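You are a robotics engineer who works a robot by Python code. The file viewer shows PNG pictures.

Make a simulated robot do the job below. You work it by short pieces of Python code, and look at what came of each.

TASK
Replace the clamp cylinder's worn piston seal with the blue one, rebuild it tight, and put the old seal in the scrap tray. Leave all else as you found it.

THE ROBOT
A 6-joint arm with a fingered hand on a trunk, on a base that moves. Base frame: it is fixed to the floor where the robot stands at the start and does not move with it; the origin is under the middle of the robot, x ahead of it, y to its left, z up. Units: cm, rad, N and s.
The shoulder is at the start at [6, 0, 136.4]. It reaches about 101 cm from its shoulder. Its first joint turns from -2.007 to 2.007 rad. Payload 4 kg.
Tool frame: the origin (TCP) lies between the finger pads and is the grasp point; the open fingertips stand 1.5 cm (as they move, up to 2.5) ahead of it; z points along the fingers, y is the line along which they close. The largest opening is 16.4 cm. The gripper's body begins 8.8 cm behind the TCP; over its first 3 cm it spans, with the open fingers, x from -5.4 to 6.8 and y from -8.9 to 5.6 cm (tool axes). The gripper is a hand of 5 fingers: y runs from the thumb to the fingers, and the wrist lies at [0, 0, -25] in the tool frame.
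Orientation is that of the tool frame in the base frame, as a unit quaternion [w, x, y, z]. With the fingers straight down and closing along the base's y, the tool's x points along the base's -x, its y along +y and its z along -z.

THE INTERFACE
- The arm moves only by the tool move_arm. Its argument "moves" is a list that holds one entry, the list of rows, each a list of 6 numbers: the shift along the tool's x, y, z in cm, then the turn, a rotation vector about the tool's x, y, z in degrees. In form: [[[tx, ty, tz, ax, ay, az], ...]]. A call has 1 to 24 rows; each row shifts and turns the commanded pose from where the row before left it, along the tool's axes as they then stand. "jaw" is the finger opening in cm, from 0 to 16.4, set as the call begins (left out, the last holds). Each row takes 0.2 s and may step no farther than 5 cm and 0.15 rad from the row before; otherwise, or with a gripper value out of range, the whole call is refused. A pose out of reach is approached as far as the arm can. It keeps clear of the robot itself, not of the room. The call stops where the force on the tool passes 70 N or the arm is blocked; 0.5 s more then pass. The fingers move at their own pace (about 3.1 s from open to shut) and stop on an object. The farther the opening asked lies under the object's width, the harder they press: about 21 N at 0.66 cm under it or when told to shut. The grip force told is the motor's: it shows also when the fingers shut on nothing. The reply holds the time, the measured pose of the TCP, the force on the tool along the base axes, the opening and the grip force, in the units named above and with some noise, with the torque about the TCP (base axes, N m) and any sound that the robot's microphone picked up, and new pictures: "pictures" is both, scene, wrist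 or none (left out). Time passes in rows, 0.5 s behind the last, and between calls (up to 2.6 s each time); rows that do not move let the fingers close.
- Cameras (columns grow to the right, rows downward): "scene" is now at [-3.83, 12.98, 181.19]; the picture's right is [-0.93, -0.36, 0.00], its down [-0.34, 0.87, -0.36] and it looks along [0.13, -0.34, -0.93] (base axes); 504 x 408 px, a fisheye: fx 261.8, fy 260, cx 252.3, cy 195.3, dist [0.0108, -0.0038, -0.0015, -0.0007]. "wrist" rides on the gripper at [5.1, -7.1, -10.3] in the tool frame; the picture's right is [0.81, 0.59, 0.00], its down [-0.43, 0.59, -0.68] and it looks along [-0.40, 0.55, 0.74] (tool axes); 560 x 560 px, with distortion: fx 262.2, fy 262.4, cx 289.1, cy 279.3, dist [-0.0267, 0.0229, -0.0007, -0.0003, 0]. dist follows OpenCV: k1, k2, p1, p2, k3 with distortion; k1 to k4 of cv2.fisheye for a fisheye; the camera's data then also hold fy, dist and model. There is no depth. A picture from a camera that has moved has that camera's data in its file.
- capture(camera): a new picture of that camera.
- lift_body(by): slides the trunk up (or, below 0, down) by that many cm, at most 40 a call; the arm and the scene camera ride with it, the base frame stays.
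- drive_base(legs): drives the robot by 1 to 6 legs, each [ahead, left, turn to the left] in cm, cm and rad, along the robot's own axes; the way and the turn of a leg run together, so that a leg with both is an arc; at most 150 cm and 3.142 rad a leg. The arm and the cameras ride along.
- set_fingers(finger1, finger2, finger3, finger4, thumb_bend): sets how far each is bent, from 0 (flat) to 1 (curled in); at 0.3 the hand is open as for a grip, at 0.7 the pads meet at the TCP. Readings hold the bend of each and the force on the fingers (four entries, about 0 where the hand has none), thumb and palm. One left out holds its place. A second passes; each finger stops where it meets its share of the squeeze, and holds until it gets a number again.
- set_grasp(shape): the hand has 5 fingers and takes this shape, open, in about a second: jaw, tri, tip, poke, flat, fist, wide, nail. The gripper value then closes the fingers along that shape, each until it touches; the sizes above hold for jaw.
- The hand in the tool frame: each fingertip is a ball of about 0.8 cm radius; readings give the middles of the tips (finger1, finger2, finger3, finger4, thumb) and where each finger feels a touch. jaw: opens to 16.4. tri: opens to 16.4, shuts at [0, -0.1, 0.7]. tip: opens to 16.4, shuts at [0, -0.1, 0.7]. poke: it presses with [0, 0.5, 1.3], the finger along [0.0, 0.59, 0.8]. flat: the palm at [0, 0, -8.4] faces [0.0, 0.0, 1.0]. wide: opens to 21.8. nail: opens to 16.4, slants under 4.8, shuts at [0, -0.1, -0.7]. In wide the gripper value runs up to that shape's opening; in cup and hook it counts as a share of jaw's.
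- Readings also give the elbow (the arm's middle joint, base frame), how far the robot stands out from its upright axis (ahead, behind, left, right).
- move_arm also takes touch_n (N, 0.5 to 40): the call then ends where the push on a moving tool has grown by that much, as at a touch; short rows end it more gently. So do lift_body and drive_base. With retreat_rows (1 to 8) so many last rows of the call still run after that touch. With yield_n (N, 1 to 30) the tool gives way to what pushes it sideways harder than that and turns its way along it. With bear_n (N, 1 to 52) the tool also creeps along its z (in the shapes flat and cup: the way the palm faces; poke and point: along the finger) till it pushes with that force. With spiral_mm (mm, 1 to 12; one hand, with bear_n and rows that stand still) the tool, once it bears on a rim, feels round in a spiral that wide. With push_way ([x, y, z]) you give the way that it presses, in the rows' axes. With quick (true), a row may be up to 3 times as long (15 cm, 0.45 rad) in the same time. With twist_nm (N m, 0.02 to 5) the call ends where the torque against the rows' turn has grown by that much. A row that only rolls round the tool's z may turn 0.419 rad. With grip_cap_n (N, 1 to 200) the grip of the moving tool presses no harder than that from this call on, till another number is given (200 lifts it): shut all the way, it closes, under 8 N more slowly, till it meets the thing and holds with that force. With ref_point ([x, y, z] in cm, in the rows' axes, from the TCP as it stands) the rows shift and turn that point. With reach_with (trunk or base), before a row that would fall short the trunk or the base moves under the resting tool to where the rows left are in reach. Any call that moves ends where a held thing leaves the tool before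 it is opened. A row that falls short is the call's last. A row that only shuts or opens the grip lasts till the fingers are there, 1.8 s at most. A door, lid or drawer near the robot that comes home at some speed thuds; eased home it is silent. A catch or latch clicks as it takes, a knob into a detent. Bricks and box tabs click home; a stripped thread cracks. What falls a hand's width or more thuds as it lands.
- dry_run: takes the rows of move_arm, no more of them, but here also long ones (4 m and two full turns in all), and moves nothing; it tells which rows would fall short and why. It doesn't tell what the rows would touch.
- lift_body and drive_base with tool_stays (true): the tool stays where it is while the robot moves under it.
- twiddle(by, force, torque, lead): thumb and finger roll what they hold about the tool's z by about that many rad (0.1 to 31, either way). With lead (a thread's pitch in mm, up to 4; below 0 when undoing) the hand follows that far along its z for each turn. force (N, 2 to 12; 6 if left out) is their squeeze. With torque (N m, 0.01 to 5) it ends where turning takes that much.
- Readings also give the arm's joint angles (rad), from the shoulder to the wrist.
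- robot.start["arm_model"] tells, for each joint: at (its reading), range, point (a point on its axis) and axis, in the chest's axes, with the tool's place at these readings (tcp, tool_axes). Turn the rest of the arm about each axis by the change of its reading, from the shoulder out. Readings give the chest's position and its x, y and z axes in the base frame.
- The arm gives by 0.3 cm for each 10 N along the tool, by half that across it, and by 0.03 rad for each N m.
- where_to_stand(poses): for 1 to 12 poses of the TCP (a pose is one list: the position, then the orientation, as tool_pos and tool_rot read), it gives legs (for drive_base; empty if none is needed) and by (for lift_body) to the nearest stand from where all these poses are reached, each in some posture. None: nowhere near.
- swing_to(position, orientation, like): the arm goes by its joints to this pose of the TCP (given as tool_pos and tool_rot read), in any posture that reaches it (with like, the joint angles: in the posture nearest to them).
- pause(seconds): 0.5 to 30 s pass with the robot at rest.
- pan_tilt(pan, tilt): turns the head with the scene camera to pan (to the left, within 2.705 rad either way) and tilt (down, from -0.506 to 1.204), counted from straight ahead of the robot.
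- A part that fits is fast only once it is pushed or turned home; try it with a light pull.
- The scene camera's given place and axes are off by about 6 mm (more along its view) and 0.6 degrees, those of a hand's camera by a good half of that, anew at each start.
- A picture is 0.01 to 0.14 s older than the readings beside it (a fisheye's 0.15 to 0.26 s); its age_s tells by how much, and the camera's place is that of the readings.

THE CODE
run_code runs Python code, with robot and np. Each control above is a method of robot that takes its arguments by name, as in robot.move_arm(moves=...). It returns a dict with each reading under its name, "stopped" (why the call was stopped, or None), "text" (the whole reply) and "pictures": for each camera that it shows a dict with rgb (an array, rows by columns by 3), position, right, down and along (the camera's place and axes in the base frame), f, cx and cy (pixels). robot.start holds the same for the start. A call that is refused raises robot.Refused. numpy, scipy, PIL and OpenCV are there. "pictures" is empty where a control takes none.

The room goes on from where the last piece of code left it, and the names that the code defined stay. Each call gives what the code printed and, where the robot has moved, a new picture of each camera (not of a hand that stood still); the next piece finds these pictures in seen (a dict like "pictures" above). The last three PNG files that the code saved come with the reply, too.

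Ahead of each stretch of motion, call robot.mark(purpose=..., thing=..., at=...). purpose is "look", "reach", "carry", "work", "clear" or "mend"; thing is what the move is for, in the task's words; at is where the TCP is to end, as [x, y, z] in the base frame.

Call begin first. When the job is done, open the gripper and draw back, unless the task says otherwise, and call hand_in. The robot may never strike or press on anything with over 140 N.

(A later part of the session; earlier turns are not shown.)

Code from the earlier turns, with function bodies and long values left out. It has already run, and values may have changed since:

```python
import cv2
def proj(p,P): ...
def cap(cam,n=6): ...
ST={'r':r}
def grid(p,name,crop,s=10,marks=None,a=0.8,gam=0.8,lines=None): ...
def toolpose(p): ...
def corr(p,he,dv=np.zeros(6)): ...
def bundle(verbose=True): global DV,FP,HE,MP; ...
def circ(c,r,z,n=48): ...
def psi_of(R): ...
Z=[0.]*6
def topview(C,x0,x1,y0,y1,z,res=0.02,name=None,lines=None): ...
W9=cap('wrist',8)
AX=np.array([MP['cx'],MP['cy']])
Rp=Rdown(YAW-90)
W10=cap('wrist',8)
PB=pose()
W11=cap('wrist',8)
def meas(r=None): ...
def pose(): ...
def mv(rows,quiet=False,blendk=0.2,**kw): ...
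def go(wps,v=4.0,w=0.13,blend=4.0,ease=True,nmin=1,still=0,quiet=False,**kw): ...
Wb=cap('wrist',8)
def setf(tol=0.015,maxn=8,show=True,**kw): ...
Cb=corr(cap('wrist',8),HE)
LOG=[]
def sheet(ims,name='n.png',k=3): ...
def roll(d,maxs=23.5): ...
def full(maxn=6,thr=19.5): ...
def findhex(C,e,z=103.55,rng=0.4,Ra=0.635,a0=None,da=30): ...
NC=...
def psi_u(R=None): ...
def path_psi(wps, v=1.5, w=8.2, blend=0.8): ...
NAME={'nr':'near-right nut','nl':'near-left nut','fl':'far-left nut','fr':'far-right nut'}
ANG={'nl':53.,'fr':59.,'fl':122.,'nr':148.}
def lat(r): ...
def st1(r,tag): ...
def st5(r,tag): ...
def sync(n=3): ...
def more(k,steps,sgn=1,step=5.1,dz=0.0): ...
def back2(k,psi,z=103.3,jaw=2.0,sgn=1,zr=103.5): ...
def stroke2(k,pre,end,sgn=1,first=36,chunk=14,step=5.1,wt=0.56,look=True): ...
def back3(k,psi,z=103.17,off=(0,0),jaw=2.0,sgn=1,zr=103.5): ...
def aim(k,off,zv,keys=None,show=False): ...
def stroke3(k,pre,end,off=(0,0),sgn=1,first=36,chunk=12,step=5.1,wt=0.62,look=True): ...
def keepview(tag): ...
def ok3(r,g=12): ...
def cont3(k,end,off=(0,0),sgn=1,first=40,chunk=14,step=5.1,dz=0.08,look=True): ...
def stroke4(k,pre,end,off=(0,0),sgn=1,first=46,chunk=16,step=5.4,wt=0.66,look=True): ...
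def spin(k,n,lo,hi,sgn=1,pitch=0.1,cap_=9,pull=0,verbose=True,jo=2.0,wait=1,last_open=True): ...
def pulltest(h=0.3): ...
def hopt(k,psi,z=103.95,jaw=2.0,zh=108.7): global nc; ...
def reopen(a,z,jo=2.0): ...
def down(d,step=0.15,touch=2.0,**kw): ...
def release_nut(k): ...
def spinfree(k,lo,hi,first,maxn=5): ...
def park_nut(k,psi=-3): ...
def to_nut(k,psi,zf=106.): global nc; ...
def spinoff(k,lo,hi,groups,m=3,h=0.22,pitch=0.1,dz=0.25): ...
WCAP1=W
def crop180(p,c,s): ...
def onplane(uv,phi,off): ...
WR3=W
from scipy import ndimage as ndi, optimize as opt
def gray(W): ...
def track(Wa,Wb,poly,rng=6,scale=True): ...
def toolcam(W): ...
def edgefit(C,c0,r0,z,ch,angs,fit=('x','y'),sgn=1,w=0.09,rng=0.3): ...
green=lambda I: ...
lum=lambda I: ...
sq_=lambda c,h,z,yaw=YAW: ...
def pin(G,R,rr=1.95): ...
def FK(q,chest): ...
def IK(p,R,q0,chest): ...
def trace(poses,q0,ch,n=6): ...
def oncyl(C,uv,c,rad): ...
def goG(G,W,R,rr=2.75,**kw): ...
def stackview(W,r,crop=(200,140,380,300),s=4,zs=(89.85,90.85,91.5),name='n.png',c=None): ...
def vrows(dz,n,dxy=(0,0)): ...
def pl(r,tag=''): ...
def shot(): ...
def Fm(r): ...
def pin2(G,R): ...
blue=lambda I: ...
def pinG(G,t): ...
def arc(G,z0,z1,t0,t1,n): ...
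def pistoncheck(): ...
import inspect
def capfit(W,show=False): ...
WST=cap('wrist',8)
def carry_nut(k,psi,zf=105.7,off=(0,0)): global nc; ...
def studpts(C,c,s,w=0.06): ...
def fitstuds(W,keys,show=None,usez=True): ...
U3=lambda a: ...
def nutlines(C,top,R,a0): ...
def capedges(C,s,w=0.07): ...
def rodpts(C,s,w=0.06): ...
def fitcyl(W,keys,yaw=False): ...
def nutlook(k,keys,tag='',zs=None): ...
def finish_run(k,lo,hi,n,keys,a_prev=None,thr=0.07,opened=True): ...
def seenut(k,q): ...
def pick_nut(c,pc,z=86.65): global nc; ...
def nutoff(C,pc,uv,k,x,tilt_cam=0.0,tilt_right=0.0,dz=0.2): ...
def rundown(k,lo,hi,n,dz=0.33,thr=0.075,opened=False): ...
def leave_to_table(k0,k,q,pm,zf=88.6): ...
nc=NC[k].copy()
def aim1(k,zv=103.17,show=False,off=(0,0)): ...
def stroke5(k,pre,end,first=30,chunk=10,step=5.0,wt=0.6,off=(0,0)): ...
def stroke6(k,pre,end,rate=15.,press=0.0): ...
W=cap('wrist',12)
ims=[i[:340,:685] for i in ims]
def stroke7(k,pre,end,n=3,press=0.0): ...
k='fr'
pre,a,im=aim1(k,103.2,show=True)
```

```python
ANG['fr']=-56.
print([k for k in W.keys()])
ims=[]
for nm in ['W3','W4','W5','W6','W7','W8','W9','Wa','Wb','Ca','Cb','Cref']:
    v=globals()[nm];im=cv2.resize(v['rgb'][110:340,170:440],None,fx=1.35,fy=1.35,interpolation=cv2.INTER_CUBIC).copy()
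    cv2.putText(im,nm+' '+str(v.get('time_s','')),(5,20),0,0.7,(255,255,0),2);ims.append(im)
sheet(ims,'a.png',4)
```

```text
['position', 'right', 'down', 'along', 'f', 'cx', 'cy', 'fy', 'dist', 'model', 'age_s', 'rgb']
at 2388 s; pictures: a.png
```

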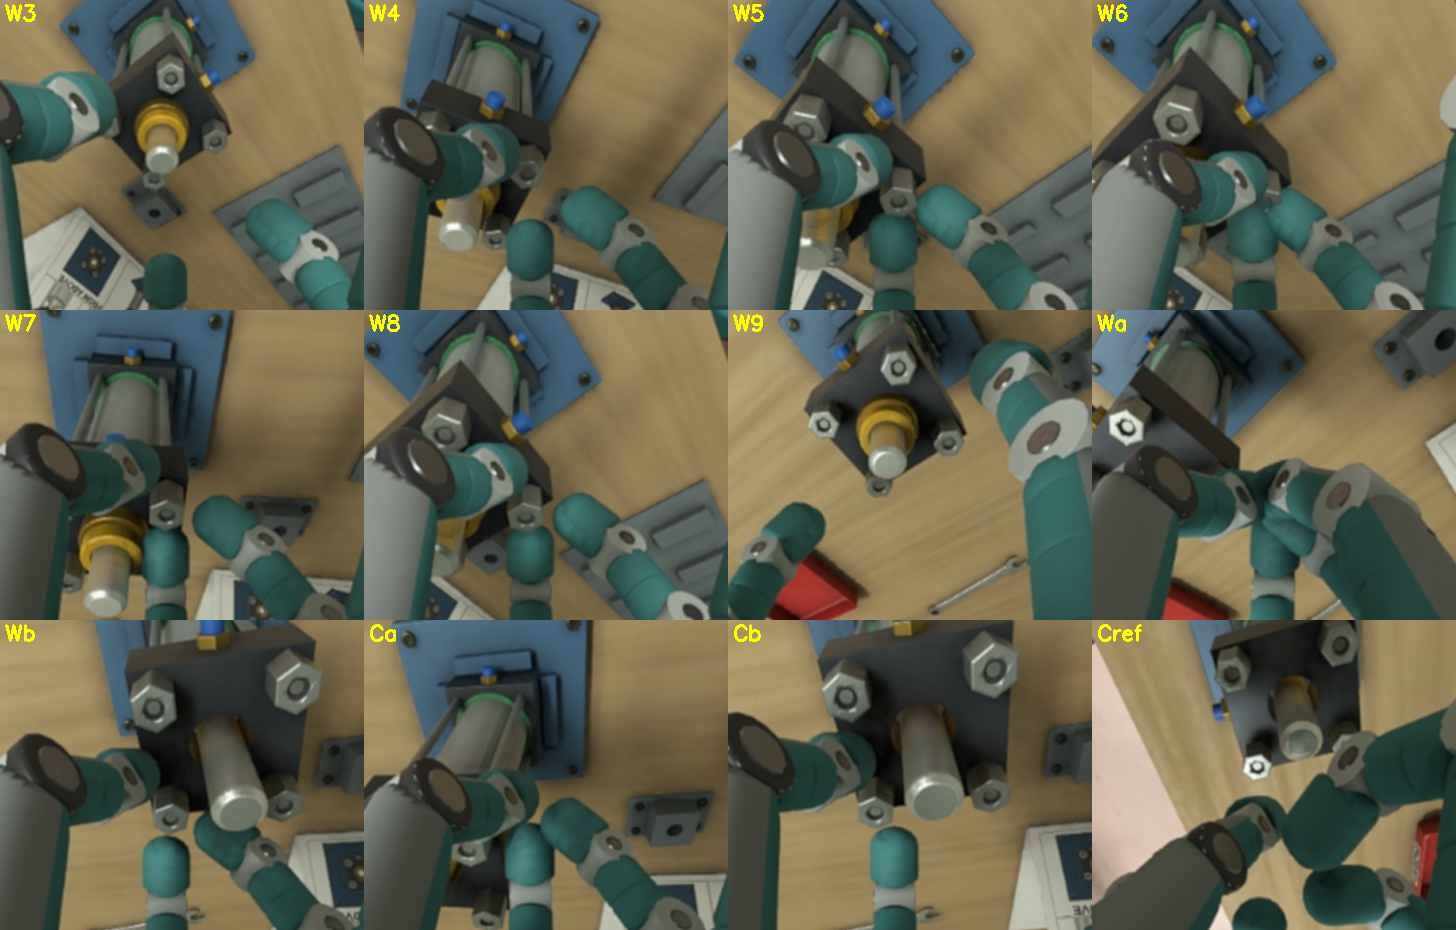

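```python
W=cap('wrist',24)
def nutcrop(Wx,k,size=300,h=0.9):
    C=corr(Wx,HE);sc,c,a=findhex(C,NC[k],103.55,rng=0.5,Ra=0.65)
    g=np.linspace(h,-h,size);X,Y=np.meshgrid(c[0]+g,c[1]+g,indexing='ij')
    uv=proj(C,np.stack([X.ravel(),Y.ravel(),np.full(X.size,103.55)],1)).astype(np.float32)
    im=cv2.remap(C['rgb'],uv[:,0].reshape(X.shape),uv[:,1].reshape(X.shape),cv2.INTER_CUBIC)
    v=(c-C['position'][:2])/(C['position'][2]-103.55)
    return im,c,a,v,sc
rows=[]
for Wx in(Wb,W):
    for k in('fr','nr','nl','fl'):
        im,c,a,v,sc=nutcrop(Wx,k);im=np.clip((im.astype(float)-40)*1.7,0,255).astype(np.uint8)
        cv2.putText(im,'%s a%d v%.2f %.2f'%(k,a,*v),(5,20),0,0.6,(255,255,0),2);rows.append(im)
sheet(rows,'a.png',4)
```

```text
at 2388 s; pictures: a.png
```

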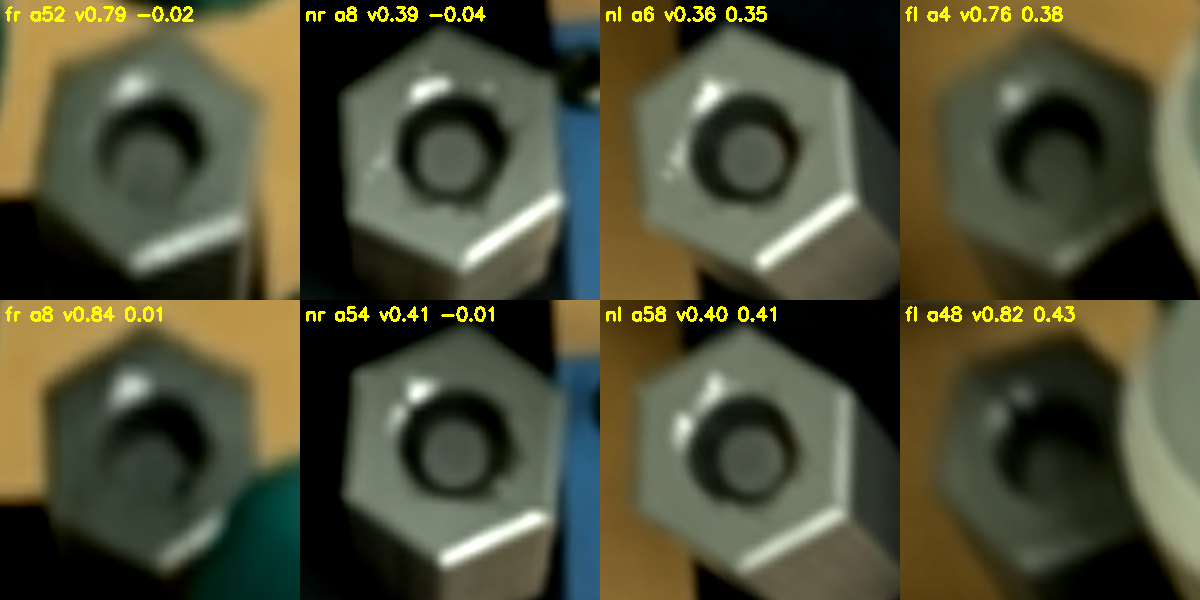

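```python
from scipy.special import erf
def recess(Wx,k,show=False,fix=None):
    C=corr(Wx,HE);sc,c,a=findhex(C,NC[k],103.55,rng=0.5,Ra=0.65)
    v=(c-C['position'][:2])/(C['position'][2]-103.55)
    uv0=proj(C,np.r_[c,103.55])[0];u0,v0=int(round(uv0[0])),int(round(uv0[1]));n=18;ss=4
    J=np.stack([(proj(C,np.r_[c+e*0.1,103.55])[0]-proj(C,np.r_[c-e*0.1,103.55])[0])/0.2 for e in np.eye(2)],1);Ji=np.linalg.inv(J)
    g=(np.arange((2*n+1)*ss)+0.5)/ss-0.5-n;UU,VV=np.meshgrid(g+u0-uv0[0],g+v0-uv0[1]);X=Ji[0,0]*UU+Ji[0,1]*VV;Y=Ji[1,0]*UU+Ji[1,1]*VV
    dn=lambda A:A.reshape(2*n+1,ss,2*n+1,ss).mean((1,3))
    I=C['rgb'][v0-n:v0+n+1,u0-n:u0+n+1].astype(float).mean(2);x,y=dn(X),dn(Y);m=np.hypot(x,y)<0.5
    def model(p):
        hx,hy,sx,sy,Rh,Rs,sg=p
        H=np.clip((Rh-np.hypot(X-hx,Y-hy))/0.015+0.5,0,1);S=np.clip((Rs-np.hypot(X-hx-sx,Y-hy-sy))/0.015+0.5,0,1)*H
        B=[dn(ndi.gaussian_filter(q,abs(sg)*ss)) for q in(1-H,H-S,S)]
        A=np.stack([B[0][m],B[1][m],B[2][m],(B[0]*x)[m],(B[0]*y)[m]],1);w=np.ones(m.sum())
        for it in range(4):
            co=np.linalg.lstsq(A*w[:,None],I[m]*w,rcond=None)[0];e=I[m]-A@co;w=1/np.sqrt(1+(np.maximum(e,0)/3)**2)
        return e*w,co
    p0=[0,0,-v[0]*0.12,-v[1]*0.12,0.33,0.23,0.8]
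    if fix is None: o=opt.least_squares(lambda p:model(p)[0],p0,diff_step=None,x_scale=[.01]*6+[.1],jac='3-point');p=o.x
    else: o=opt.least_squares(lambda p:model(np.r_[p[:4],fix,p[4]])[0],p0[:4]+[0.8],x_scale=[.01]*4+[.1],jac='3-point');p=np.r_[o.x[:4],fix,o.x[4]]
    d=-(p[2:4]@v)/(v@v);lat_=(p[2]*v[1]-p[3]*v[0])/np.linalg.norm(v)
    return dict(k=k,a=a,sc=round(sc),v=round(float(np.linalg.norm(v)),2),d=round(d,3),lat=round(lat_,3),Rh=round(p[4],3),Rs=round(p[5],3),sg=round(p[6],2),rms=round(float(np.std(o.fun)),1))
for nm,Wx in(('Wb',Wb),('Cb',Cb),('now',W)):
    for k in('fr','nr','nl','fl'):
        if nm=='Cb': continue
        print(nm,recess(Wx,k))
```

```text
Wb {'k': 'fr', 'a': 52, 'sc': 26, 'v': 0.79, 'd': np.float64(0.101), 'lat': np.float64(-0.045), 'Rh': np.float64(0.324), 'Rs': np.float64(0.228), 'sg': np.float64(0.72), 'rms': 2.0}
Wb {'k': 'nr', 'a': 8, 'sc': 28, 'v': 0.39, 'd': np.float64(0.089), 'lat': np.float64(-0.02), 'Rh': np.float64(0.352), 'Rs': np.float64(0.22), 'sg': np.float64(0.95), 'rms': 2.3}
Wb {'k': 'nl', 'a': 6, 'sc': 28, 'v': 0.5, 'd': np.float64(1.091), 'lat': np.float64(-0.108), 'Rh': np.float64(0.347), 'Rs': np.float64(0.446), 'sg': np.float64(0.86), 'rms': 2.4}
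Wb {'k': 'fl', 'a': 4, 'sc': 25, 'v': 0.85, 'd': np.float64(0.132), 'lat': np.float64(-0.028), 'Rh': np.float64(0.318), 'Rs': np.float64(0.219), 'sg': np.float64(0.85), 'rms': 1.9}
now {'k': 'fr', 'a': 8, 'sc': 24, 'v': 0.84, 'd': np.float64(0.032), 'lat': np.float64(-0.022), 'Rh': np.float64(0.287), 'Rs': np.float64(0.255), 'sg': np.float64(1.41), 'rms': 2.1}
now {'k': 'nr', 'a': 54, 'sc': 28, 'v': 0.41, 'd': np.float64(0.009), 'lat': np.float64(0.001), 'Rh': np.float64(0.286), 'Rs': np.float64(0.289), 'sg': np.float64(0.92), 'rms': 2.5}
now {'k': 'nl', 'a': 58, 'sc': 28, 'v': 0.57, 'd': np.float64(1.561), 'lat': np.float64(0.138), 'Rh': np.float64(0.317), 'Rs': np.float64(0.573), 'sg': np.float64(0.56), 'rms': 2.9}
now {'k': 'fl', 'a': 48, 'sc': 19, 'v': 0.93, 'd': np.float64(0.152), 'lat': np.float64(-0.056), 'Rh': np.float64(0.317), 'Rs': np.float64(0.221), 'sg': np.float64(0.81), 'rms': 2.0}
at 2388 s; pictures: none, as the robot has not moved
```

```python
def recess(Wx,k,Rh=0.34,Rs=0.222,sg=0.88):
    C=corr(Wx,HE);sc,c,a=findhex(C,NC[k],103.55,rng=0.5,Ra=0.65)
    if sc<19: return None
    v=(c-C['position'][:2])/(C['position'][2]-103.55)
    uv0=proj(C,np.r_[c,103.55])[0];u0,v0=int(round(uv0[0])),int(round(uv0[1]));n=18;ss=4
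    J=np.stack([(proj(C,np.r_[c+e*0.1,103.55])[0]-proj(C,np.r_[c-e*0.1,103.55])[0])/0.2 for e in np.eye(2)],1);Ji=np.linalg.inv(J)
    g=(np.arange((2*n+1)*ss)+0.5)/ss-0.5-n;UU,VV=np.meshgrid(g+u0-uv0[0],g+v0-uv0[1]);X=Ji[0,0]*UU+Ji[0,1]*VV;Y=Ji[1,0]*UU+Ji[1,1]*VV
    dn=lambda A:A.reshape(2*n+1,ss,2*n+1,ss).mean((1,3))
    I=C['rgb'][v0-n:v0+n+1,u0-n:u0+n+1].astype(float).mean(2);x,y=dn(X),dn(Y);m=np.hypot(x,y)<0.5
    def model(p):
        hx,hy,d=p;sx,sy=-v*d
        H=np.clip((Rh-np.hypot(X-hx,Y-hy))/0.015+0.5,0,1);S=np.clip((Rs-np.hypot(X-hx-sx,Y-hy-sy))/0.015+0.5,0,1)*H
        B=[dn(ndi.gaussian_filter(q,sg*ss)) for q in(1-H,H-S,S)]
        A=np.stack([B[0][m],B[1][m],B[2][m],(B[0]*x)[m],(B[0]*y)[m]],1);w=np.ones(m.sum())
        for it in range(4):
            co=np.linalg.lstsq(A*w[:,None],I[m]*w,rcond=None)[0];e=I[m]-A@co;w=1/np.sqrt(1+(np.maximum(e,0)/3)**2)
        return e*w,co
    o=opt.minimize(lambda p:np.mean(model(p)[0]**2),[0,0,0.11],method='Nelder-Mead',options=dict(initial_simplex=np.array([0,0,.11])+np.vstack([np.zeros(3),np.eye(3)*.02]),xatol=5e-4,fatol=1e-3))
    return '%s a%d sc%d v%.2f az%.0f d%.3f rms%.1f co%s'%(k,a,sc,np.linalg.norm(v),np.degrees(np.arctan2(v[1],v[0])),o.x[2],np.sqrt(o.fun),model(o.x)[1][:3].round().tolist())
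for nm in ['W3','W4','W5','W6','W7','W8','W9','Wb','Cref','W']:
    for k in('fr','nr','nl','fl'):
        s=recess(globals()[nm],k)
        if s: print(nm,s)
```

```text
W3 nr a4 sc28 v0.36 az62 d0.037 rms2.3 co[123.0, 39.0, 102.0]
W3 nl a2 sc21 v0.58 az75 d0.140 rms1.9 co[98.0, 41.0, 83.0]
W3 fl a6 sc22 v0.70 az55 d0.076 rms2.0 co[95.0, 42.0, 77.0]
W4 fl a8 sc19 v0.99 az19 d0.109 rms2.3 co[94.0, 31.0, 86.0]
W5 nl a4 sc26 v0.79 az49 d0.147 rms2.0 co[86.0, 44.0, 75.0]
W6 nr a4 sc27 v0.55 az29 d0.092 rms2.6 co[115.0, 43.0, 94.0]
W7 nl a6 sc27 v0.81 az10 d0.117 rms2.3 co[84.0, 29.0, 73.0]
W8 nr a0 sc21 v0.55 az31 d0.131 rms2.7 co[96.0, 43.0, 86.0]
W8 nl a4 sc25 v0.82 az57 d0.143 rms1.8 co[88.0, 44.0, 78.0]
W9 nr a4 sc26 v0.49 az-55 d0.130 rms3.1 co[159.0, 15.0, 155.0]
W9 nl a2 sc28 v0.30 az-27 d0.135 rms3.1 co[139.0, 26.0, 126.0]
W9 fl a4 sc23 v0.55 az-12 d0.175 rms2.6 co[106.0, 34.0, 90.0]
Wb fr a52 sc25 v0.79 az-1 d0.116 rms2.5 co[96.0, 32.0, 88.0]
Wb nr a8 sc28 v0.39 az-6 d0.128 rms2.7 co[105.0, 33.0, 92.0]
Wb nl a6 sc28 v0.50 az44 d0.057 rms2.8 co[110.0, 41.0, 87.0]
Wb fl a4 sc24 v0.85 az27 d0.138 rms2.3 co[77.0, 31.0, 71.0]
Cref nr a8 sc28 v0.57 az-98 d0.114 rms3.6 co[202.0, -8.0, 226.0]
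Cref nl a4 sc23 v0.30 az-110 d0.222 rms2.6 co[87.0, 26.0, 50.0]
Cref fl a4 sc25 v0.32 az-55 d0.211 rms2.0 co[83.0, 26.0, 50.0]
W fr a8 sc24 v0.84 az1 d0.115 rms2.6 co[79.0, 28.0, 73.0]
W nr a54 sc27 v0.41 az-1 d0.123 rms2.5 co[101.0, 36.0, 84.0]
W nl a58 sc28 v0.57 az46 d-0.233 rms2.4 co[106.0, 51.0, 54.0]
at 2388 s; pictures: none, as the robot has not moved
```

```python
for nm in ['Wb','Cb','Cref','Ca']:
    pc,Rc=toolpose(globals()[nm]);best=sorted([(np.linalg.norm(meas(r)[0]-pc)+abs((psi_of(meas(r)[1])-psi_of(Rc)+180)%360-180)/20,tag,r['time_s'],r['grip_width']) for tag,r in LOG if r['time_s']<1600])[:3]
    print(nm,pc.round(2),[(round(b[0],2),)+b[1:] for b in best])
print(LOG[0][1]['time_s'],[ (tag,r['time_s'],min(NC,key=lambda k:np.linalg.norm(NC[k]-meas(r)[0][:2])),round(r['moment'][2],2),round(psi_of(meas(r)[1]))) for tag,r in LOG if r['time_s']<325][:80])
```

```text
Wb [ 59.38 -21.51 103.97] [(np.float64(0.76), 'tw', 801.1, 0.76), (np.float64(0.78), 'tw', 605.0, 0.8), (np.float64(0.8), 'tw', 591.6, 0.77)]
Cb [ 60.13 -20.92 103.9 ] [(np.float64(1.14), 'tw', 605.0, 0.8), (np.float64(1.17), 'run', 792.4, 0.08), (np.float64(1.18), 'run', 812.8, 0.01)]
Cref [ 54.71 -21.86 108.31] [(np.float64(1.4), 'hover', 365.0, 2.74), (np.float64(1.52), 'above', 264.8, 2.77), (np.float64(4.14), 'open', 282.1, 1.69)]
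Ca [ 55.11 -17.46 102.99] [(np.float64(0.33), 'grip', 639.5, 0.88), (np.float64(0.41), 'back', 404.7, 1.98), (np.float64(0.42), 'low', 393.4, 1.56)]
196.1 [('hover', 196.1, 'nl', -0.03, -55), ('set', 197.4, 'nl', -0.04, -55), ('set', 198.3, 'nl', 0.0, -55), ('dn', 199.8, 'nl', 0.01, -55), ('dn', 201.1, 'nl', -0.01, -55), ('dn', 202.4, 'nl', -0.03, -55), ('dn', 203.7, 'nl', 0.03, -55), ('dn', 204.7, 'nl', -0.02, -55), ('dn', 206.0, 'nl', -0.08, -55), ('up', 207.4, 'nl', 0.02, -55), ('poke', 209.0, 'nl', -0.03, -55), ('dn', 210.7, 'nl', 0.01, -55), ('dn', 212.0, 'nl', -0.03, -55), ('dn', 213.3, 'nl', -0.01, -55), ('dn', 214.5, 'nl', -0.02, -55), ('tw', 216.0, 'nl', -0.03, -43), ('tw', 217.2, 'nl', 0.01, -31), ('tw', 218.1, 'nl', -0.04, -1), ('light', 219.8, 'nl', -0.01, -1), ('drag', 221.2, 'nl', -0.01, -1), ('drag', 222.9, 'nl', -0.04, -1), ('drag', 224.3, 'nl', -0.02, -1), ('back', 225.7, 'nl', 0.03, -1), ('hover', 227.8, 'nr', -0.02, -41), ('dn', 230.1, 'nr', 0.04, -41), ('ld', 231.2, 'nr', 0.0, -41), ('ld', 232.7, 'nr', 0.01, -41), ('push', 233.9, 'nr', 0.02, -41), ('push', 235.2, 'nr', -0.02, -41), ('push', 236.5, 'nr', 0.02, -41), ('push', 237.8, 'nr', 0.0, -41), ('push', 239.1, 'nr', 0.02, -41), ('push', 240.2, 'nr', 0.02, -41), ('push', 241.3, 'nr', 0.02, -42), ('up', 242.3, 'nr', 0.03, -42), ('up', 243.6, 'nr', 0.02, -41), ('up', 244.5, 'nr', 0.01, -41), ('up', 245.8, 'nr', -0.03, -41), ('hover', 247.1, 'nr', 0.0, -41), ('mv', 247.6, 'nr', -0.02, -41), ('dn', 248.9, 'nr', 0.01, -41), ('ld', 250.0, 'nr', 0.01, -41), ('ld', 251.2, 'nr', 0.01, -41), ('ld', 252.7, 'nr', 0.05, -41), ('ld', 254.0, 'nr', 0.03, -41), ('tilt', 255.4, 'nr', 0.03, -41), ('ld', 256.5, 'nr', 0.05, -41), ('ld', 257.7, 'nr', 0.09, -41), ('push', 259.0, 'nr', 0.03, -41), ('above', 264.8, 'nr', 0.0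, -175), ('down', 266.3, 'nr', -0.01, -175), ('grip', 267.6, 'nr', -0.03, -175), ('turn', 268.7, 'nr', -0.07, -161), ('turn', 269.8, 'nr', 0.01, -147), ('cw', 270.7, 'nr', 0.06, -157), ('cw', 272.0, 'nr', 0.11, -167), ('cw', 273.3, 'nr', -0.05, -177), ('ease', 274.3, 'nr', 0.02, -177), ('open', 275.4, 'nr', -0.03, -174), ('grip', 276.8, 'nr', -0.02, -170), ('pull', 277.6, 'nr', -0.01, -170), ('pull', 278.3, 'nr', 0.0, -170), ('st', 279.0, 'nr', -0.06, -162), ('st', 279.7, 'nr', -0.05, -154), ('st', 280.4, 'nr', -0.01, -154), ('st', 281.2, 'nr', -0.02, -154), ('open', 282.1, 'nr', -0.01, -154), ('hover', 288.4, 'nr', -0.01, -41), ('dn', 289.6, 'nr', -0.03, -41), ('ld', 290.7, 'nr', 0.0, -41), ('ld', 291.8, 'nr', 0.03, -41), ('ld', 293.3, 'nr', 0.03, -41), ('ld', 294.8, 'nr', 0.02, -41), ('hover', 303.3, 'nr', -0.01, -61), ('dn', 305.2, 'nr', 0.03, -61), ('ld', 306.3, 'nr', 0.16, -61), ('hover', 307.9, 'nr', -0.01, -61), ('hover', 309.1, 'nr', 0.01, -61), ('dn', 310.4, 'nr', -0.01, -61), ('dn', 311.3, 'nr', 0.0, -61)]
at 2388 s; pictures: none, as the robot has not moved
```

```python
robot.mark(purpose='reach',thing=NAME[k:='fr'],at=[float(NC['fr'][0]),float(NC['fr'][1]),103.3])
nc=NC[k].copy()
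r=mv(roll(-10-psi_u(),23),quiet=True,blendk=0)
pre,a,im=aim1(k,103.33)
r=stroke6(k,pre,-99,rate=18,press=0.08)
r=back3(k,-55,z=103.4,sgn=-1)
pre,a,im=aim1(k,103.2,show=True)
```

```text
aim fr tcp [ 59.23 -21.33 103.37] nut [-0.02  0.06] a 4 sc 22 pre [-0.01  0.01  0.04] delta -14
  grip t2392 ps-10 z103.44 M-0.03 Ft[0.6, -0.7, -3.7] w0.62 gf21.4 ff[10.3, 13.4, 20.5] lag[3, 3] r[1.19, 1.29, 1.21] 
  run t2393 ps-99 z103.35 M0.13 Ft[2.3, -2.3, -7.3] w0.5 gf20.8 ff[15.2, 21.5, 20.5] lag[-34, -12] r[1.17, 1.4, 1.04] 
  back t2397 ps-55 z103.38 M0.01 Ft[-0.6, -0.7, 0.3] w1.94 gf0.0 ff[0.0, 0.1, 0.1] lag[3, 4] r[1.75, 1.79, 1.78] 
  aim fr tcp [ 59.27 -21.35 103.5 ] nut [0.04 0.  ] a 6 sc 22 pre [-0.05  0.01  0.15] delta -1
at 2397 s; pictures: scene, wrist, n.png
```

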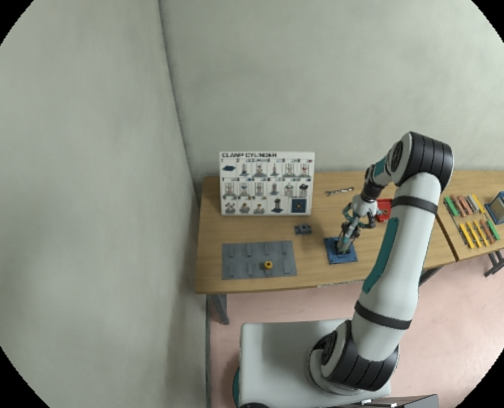

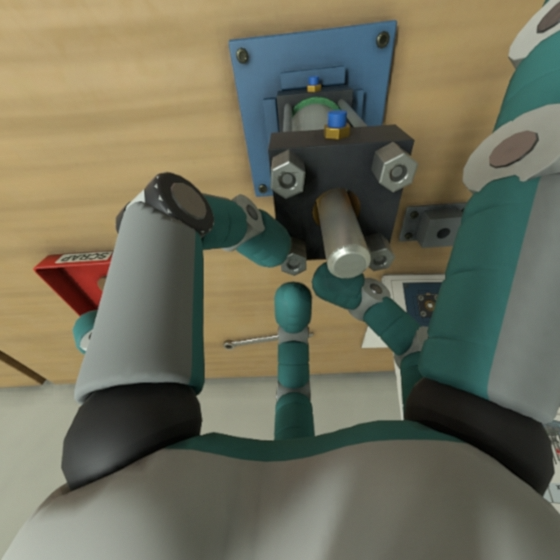

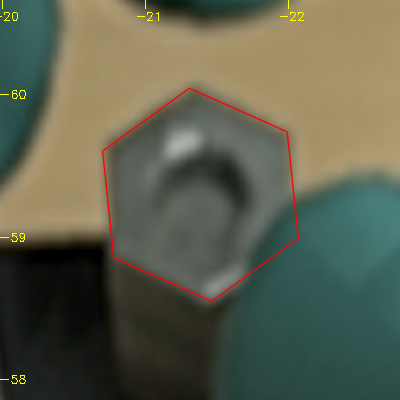

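```python
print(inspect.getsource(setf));print(PB,Rp.round(3))
for nm in ['W9','W10','W11']:
    print(nm,toolpose(globals()[nm])[0].round(2))
sheet([cv2.resize(globals()[nm]['rgb'],None,fx=0.88,fy=0.88) for nm in ['W9','W10','W11']],'a.png',3)
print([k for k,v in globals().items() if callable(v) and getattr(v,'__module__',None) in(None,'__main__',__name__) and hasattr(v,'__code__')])
```

```text
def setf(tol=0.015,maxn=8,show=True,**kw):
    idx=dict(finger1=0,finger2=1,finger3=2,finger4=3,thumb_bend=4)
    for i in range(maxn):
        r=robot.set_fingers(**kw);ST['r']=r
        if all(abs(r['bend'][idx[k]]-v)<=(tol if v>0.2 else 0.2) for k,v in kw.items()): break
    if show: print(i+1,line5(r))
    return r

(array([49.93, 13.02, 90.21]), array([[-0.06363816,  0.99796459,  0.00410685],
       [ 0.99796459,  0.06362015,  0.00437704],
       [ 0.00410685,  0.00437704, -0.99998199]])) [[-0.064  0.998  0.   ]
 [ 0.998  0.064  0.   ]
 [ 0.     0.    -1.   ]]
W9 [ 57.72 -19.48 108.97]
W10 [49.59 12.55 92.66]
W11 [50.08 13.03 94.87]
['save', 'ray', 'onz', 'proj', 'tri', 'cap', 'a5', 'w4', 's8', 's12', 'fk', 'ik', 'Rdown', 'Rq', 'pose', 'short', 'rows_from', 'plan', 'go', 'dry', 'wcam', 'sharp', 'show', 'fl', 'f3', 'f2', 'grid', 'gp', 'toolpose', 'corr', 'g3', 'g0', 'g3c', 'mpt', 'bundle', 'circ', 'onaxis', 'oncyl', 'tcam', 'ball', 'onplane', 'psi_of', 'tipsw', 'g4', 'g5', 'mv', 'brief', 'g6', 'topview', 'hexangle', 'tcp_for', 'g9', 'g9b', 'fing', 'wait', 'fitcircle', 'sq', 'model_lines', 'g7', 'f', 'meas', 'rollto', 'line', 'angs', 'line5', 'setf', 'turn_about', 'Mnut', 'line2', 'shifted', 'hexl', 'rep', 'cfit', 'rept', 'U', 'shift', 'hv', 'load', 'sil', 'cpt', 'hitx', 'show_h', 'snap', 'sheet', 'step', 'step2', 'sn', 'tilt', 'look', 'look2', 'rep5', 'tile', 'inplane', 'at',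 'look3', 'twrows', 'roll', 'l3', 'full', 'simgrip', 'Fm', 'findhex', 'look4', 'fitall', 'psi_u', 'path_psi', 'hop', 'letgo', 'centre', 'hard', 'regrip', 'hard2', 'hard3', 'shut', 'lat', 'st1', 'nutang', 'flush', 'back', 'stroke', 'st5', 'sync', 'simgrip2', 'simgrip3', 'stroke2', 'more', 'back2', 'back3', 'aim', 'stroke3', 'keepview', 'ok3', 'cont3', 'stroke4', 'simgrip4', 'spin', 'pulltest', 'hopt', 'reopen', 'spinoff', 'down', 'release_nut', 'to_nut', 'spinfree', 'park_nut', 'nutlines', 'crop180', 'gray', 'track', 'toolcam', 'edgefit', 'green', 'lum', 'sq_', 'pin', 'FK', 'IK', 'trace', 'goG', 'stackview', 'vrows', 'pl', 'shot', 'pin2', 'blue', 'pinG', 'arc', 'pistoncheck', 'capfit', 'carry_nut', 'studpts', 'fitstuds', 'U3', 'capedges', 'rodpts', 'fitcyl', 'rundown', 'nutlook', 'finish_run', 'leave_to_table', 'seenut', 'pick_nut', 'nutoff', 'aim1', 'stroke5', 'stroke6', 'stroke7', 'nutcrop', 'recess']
at 2397 s; pictures: a.png
```

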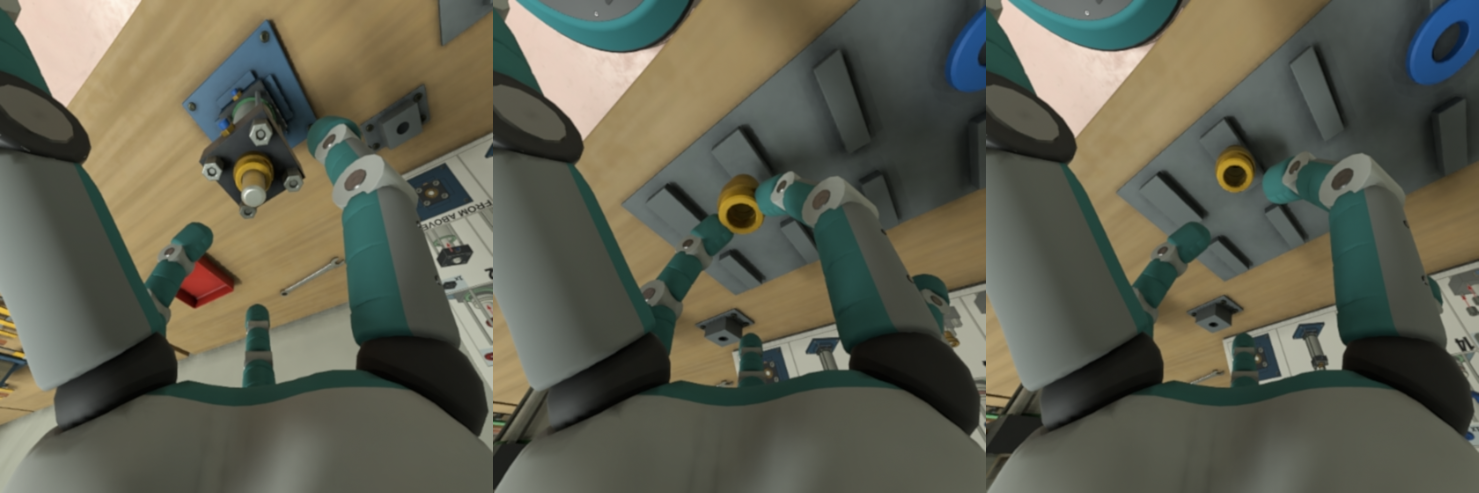

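```python
robot.mark(purpose='clear',thing='far-right nut',at=[57.75,-19.5,109.0])
p,R=pose()
r=go(path_psi([(p[0],p[1],107.9,-57),(57.75,-19.52,109.05,-86.4)]),v=1.6,w=0.14,blend=0.8,quiet=True)
robot.mark(purpose='reach',thing='bush with its wiper',at=[49.92,13.0,90.2])
r=setf(finger1=0.57,finger2=0,finger3=0,finger4=0.57,thumb_bend=0,maxn=3,tol=0.03)
W=cap('wrist',24);WN9=W;print(toolpose(W)[0].round(2),toolpose(W9)[0].round(2))
for nm in ['W9','WN9']:
    for k in('fr','nr','nl','fl'):
        s=recess(globals()[nm],k)
        if s: print(nm,s)
rows=[]
for Wx in(W9,W):
    for k in('fr','nr','nl','fl'):
        im,c,a,v,sc=nutcrop(Wx,k);im=np.clip((im.astype(float)-30)*1.4,0,255).astype(np.uint8)
        cv2.putText(im,'%s a%d v%.2f %.2f'%(k,a,*v),(5,20),0,0.6,(255,255,0),2);rows.append(im)
sheet(rows,'a.png',4)
```

```text
3 t2403.0 p[57.64, -19.56, 108.99] psi-86 F[-0.06, 0.18, -0.17] Mz0.01 gf0.0 ff[0.0, 0.0, 0.1, 0.0, 0.1] bend[0.54, 0.09, 0.0, 0.56, 0.0] tips[[3.72, -1.2, 0.82], [6.83, 9.28, -0.9], [-6.93, 9.53, -1.1], [-3.58, -1.2, 0.67], [0.01, -11.89, -1.24]] 
[ 57.7  -19.62 109.08] [ 57.72 -19.48 108.97]
W9 nr a4 sc26 v0.49 az-55 d0.130 rms3.1 co[159.0, 15.0, 155.0]
W9 nl a2 sc28 v0.30 az-27 d0.135 rms3.1 co[139.0, 26.0, 126.0]
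W9 fl a4 sc23 v0.55 az-12 d0.175 rms2.6 co[106.0, 34.0, 90.0]
WN9 nr a52 sc26 v0.49 az-55 d0.088 rms2.6 co[160.0, 11.0, 150.0]
WN9 nl a0 sc28 v0.30 az-27 d0.128 rms3.2 co[138.0, 28.0, 100.0]
at 2403 s; pictures: scene, wrist, a.png
```

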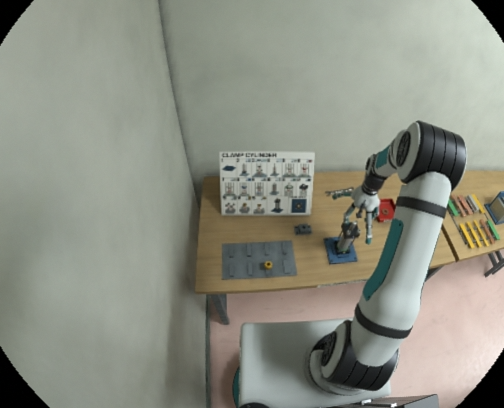

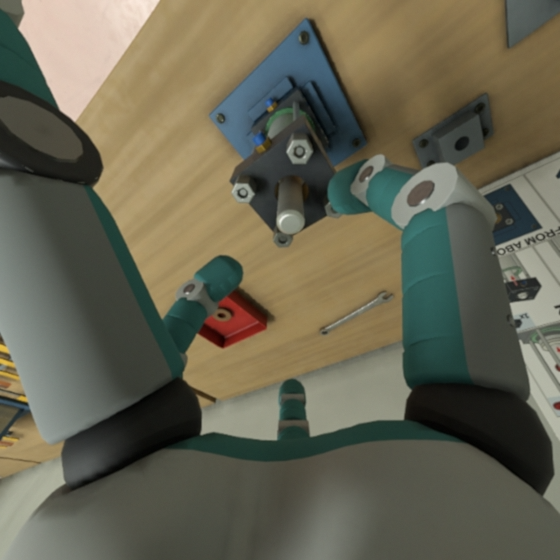

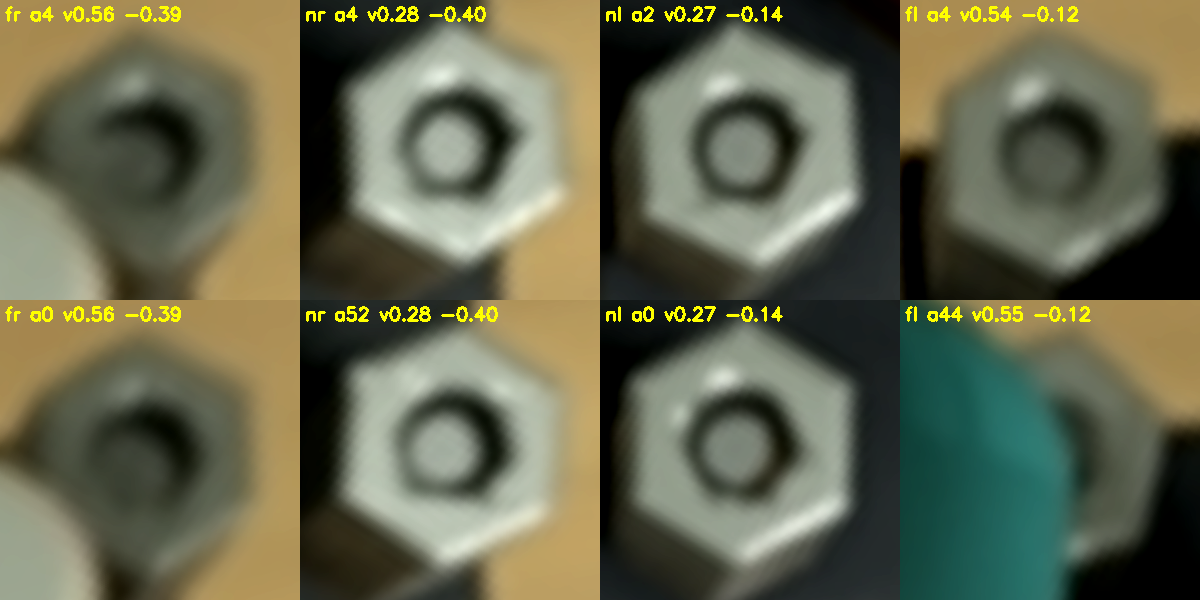

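```python
r=go([(np.array([56.5,-12.0,109.0]),Rp),(np.array([49.95,13.0,101.0]),Rp),(np.array([49.95,13.0,93.5]),Rp)],v=3.4,blend=4,still=1)
W=cap('wrist',10);C=corr(W,HE);pc,Rc=toolpose(W);print(pc.round(2))
C11=corr(W11,HE)
yel=lambda a:a[...,0]-a[...,2]
for Cx_ in(C11,C):
    print(edgefit(Cx_,(49.0,12.95),1.4,89.7,yel,np.r_[-90:90:5],sgn=-1,rng=0.5),edgefit(Cx_,(49.0,12.95),0.85,89.75,lum,np.r_[90:270:5],sgn=1,rng=0.5))
sheet([grid(C11,None,(240,150,330,240),7,lines=[proj(C11,circ((49.0,12.95),1.4,89.75))]),grid(C,None,(240,165,330,255),7,lines=[proj(C,circ((49.0,12.95),1.4,89.75))])],'a.png',2)
```

```text
t 2406.9 p [49.97, 13.14, 93.41] psi -86.4 F [-0.2, 0.4, 0.0] M [0.02, 0.02, -0.02] w 9.94 gf 0.2 ff [0.0, 0.1, 0.1, 0.1, 0.1, 0.1] 
   >> stops so far: 3, the hardest at 118 N
[50.01 13.06 93.35]
(array([48.819, 13.02 ]), np.float64(0.92)) (array([48.971, 13.002]), np.float64(0.97))
(array([48.759, 12.886]), np.float64(0.92)) (array([48.903, 12.867]), np.float64(0.97))
at 2407 s; pictures: scene, wrist, a.png
```

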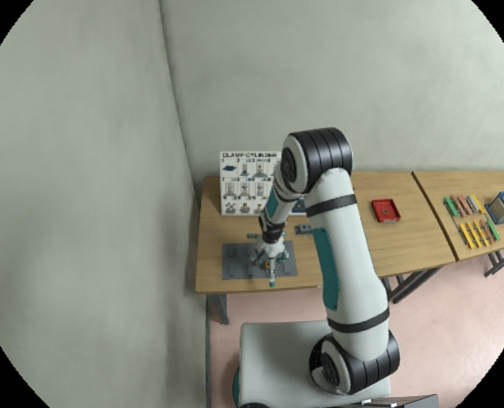

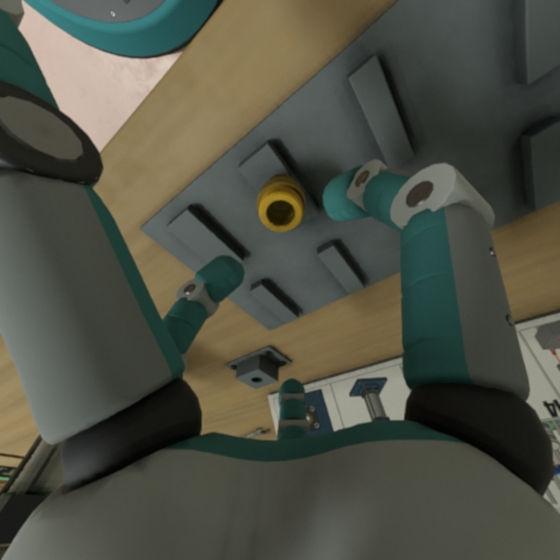

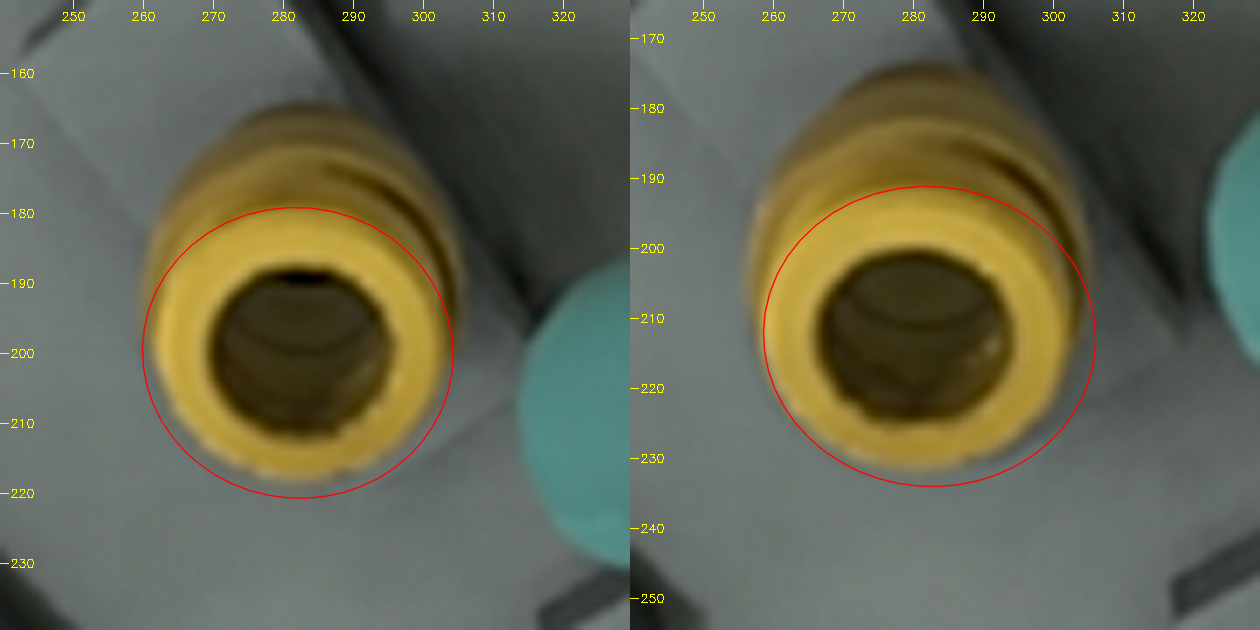

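```python
p,R=pose();d=np.array([48.92,12.88])-(pc[:2]+(Rp@np.array([-0.03,-0.86,0]))[:2]);print(d)
r=go([(np.array([p[0]+d[0],p[1]+d[1],92.0]),Rp),(np.array([p[0]+d[0],p[1]+d[1],90.2]),Rp)],v=1.3,blend=0.5,quiet=True,grip_cap_n=200)
for i in range(4):
    r=robot.set_fingers(finger1=0.67,finger4=0.67);ST['r']=r;pl(r,'close')
    if min(r['finger forces'][0],r['finger forces'][3])>4.5: break
WBG=cap('wrist',8);print(r['bend'],toolpose(WBG)[0])
sheet([grid(W10,None,(220,160,360,300),5),grid(WBG,None,(220,160,360,300),5)],'a.png',2)
```

```text
[-0.23428725 -0.09694942]
close t 2409.4 z 90.16 F [0.24, -0.18, -0.03] ff 1.2 1.1 tips [[48.86, 14.76, 89.38], [49.19, 10.91, 89.29]] touch [[48.73, 14.13, 89.13], [48.97, 11.5, 88.94]] 
close t 2410.3 z 90.18 F [-0.36, -0.01, 0.85] ff 7.5 7.5 tips [[49.06, 14.7, 89.32], [49.31, 11.04, 89.35]] touch [[48.94, 13.98, 89.27], [49.13, 11.48, 89.17]] 
[0.64, 0.02, 0.0, 0.64, 0.0] [49.7337983  12.94014773 90.12992675]
at 2410 s; pictures: scene, wrist, a.png
```

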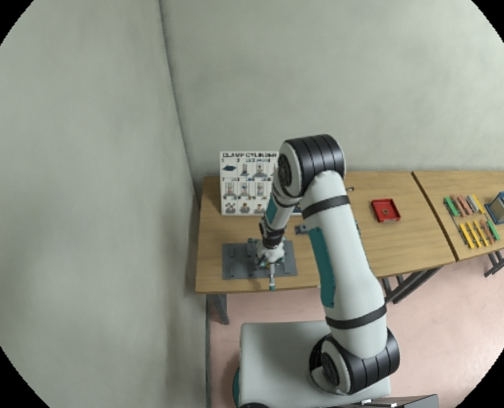

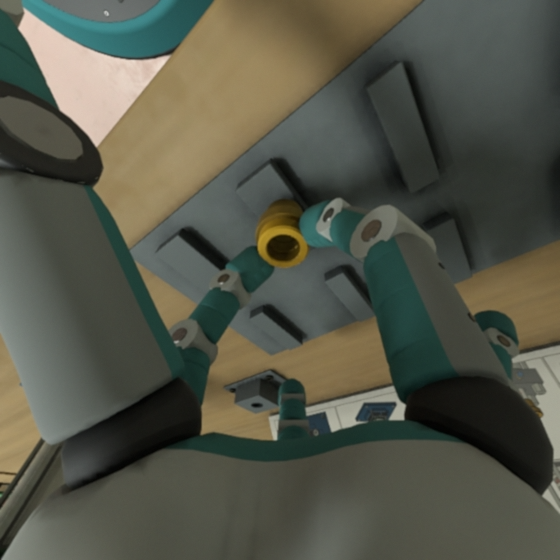

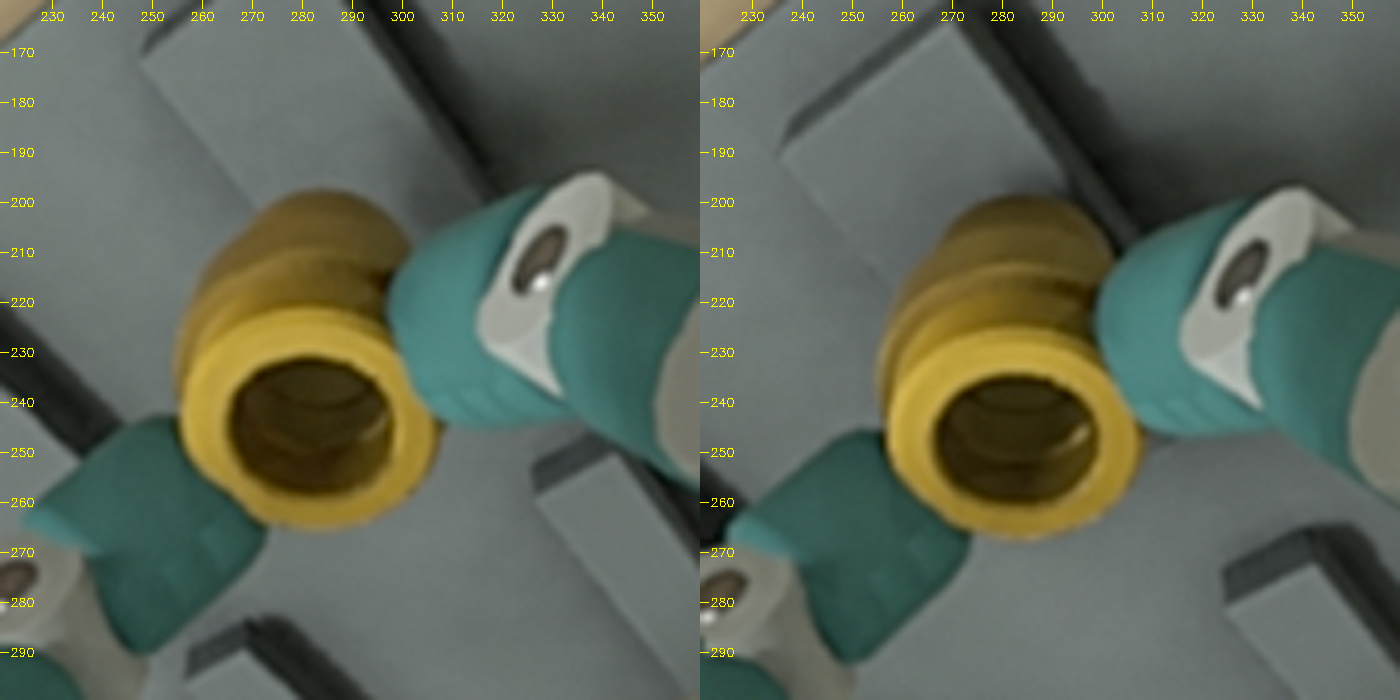

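```python
robot.mark(purpose='carry',thing='bush with its wiper',at=[57.8,-19.35,104.2])
p,R=pose()
r=go([(np.array([p[0],p[1],94.0]),Rp),(np.array([51.0,8.0,108.0]),Rp),(np.array([56.0,-10.0,112.5]),Rp),(np.array([57.78,-19.37,112.5]),Rp),(np.array([57.78,-19.37,111.2]),Rp)],v=2.8,blend=3.5,still=2)
W=cap('wrist',12);WB_1=W;C=corr(W,HE);pc,Rc=toolpose(W);print(pc.round(2))
sheet([grid(WBG,None,(220,120,360,300),5),grid(C,None,(220,120,360,300),5,lines=[proj(C,circ(AX,0.62,106.4))])],'a.png',2)
```

```text
t 2415.2 p [57.85, -19.59, 111.07] psi -86.4 F [-0.1, -0.2, -0.74] M [-0.01, 0.0, -0.04] w 10.14 gf 6.8 ff [6.8, 0.0, 0.0, 6.9, 0.0, 0.0] 
   >> stops so far: 3, the hardest at 118 N
[ 57.8  -19.51 111.12]
at 2415 s; pictures: scene, wrist, a.png
```

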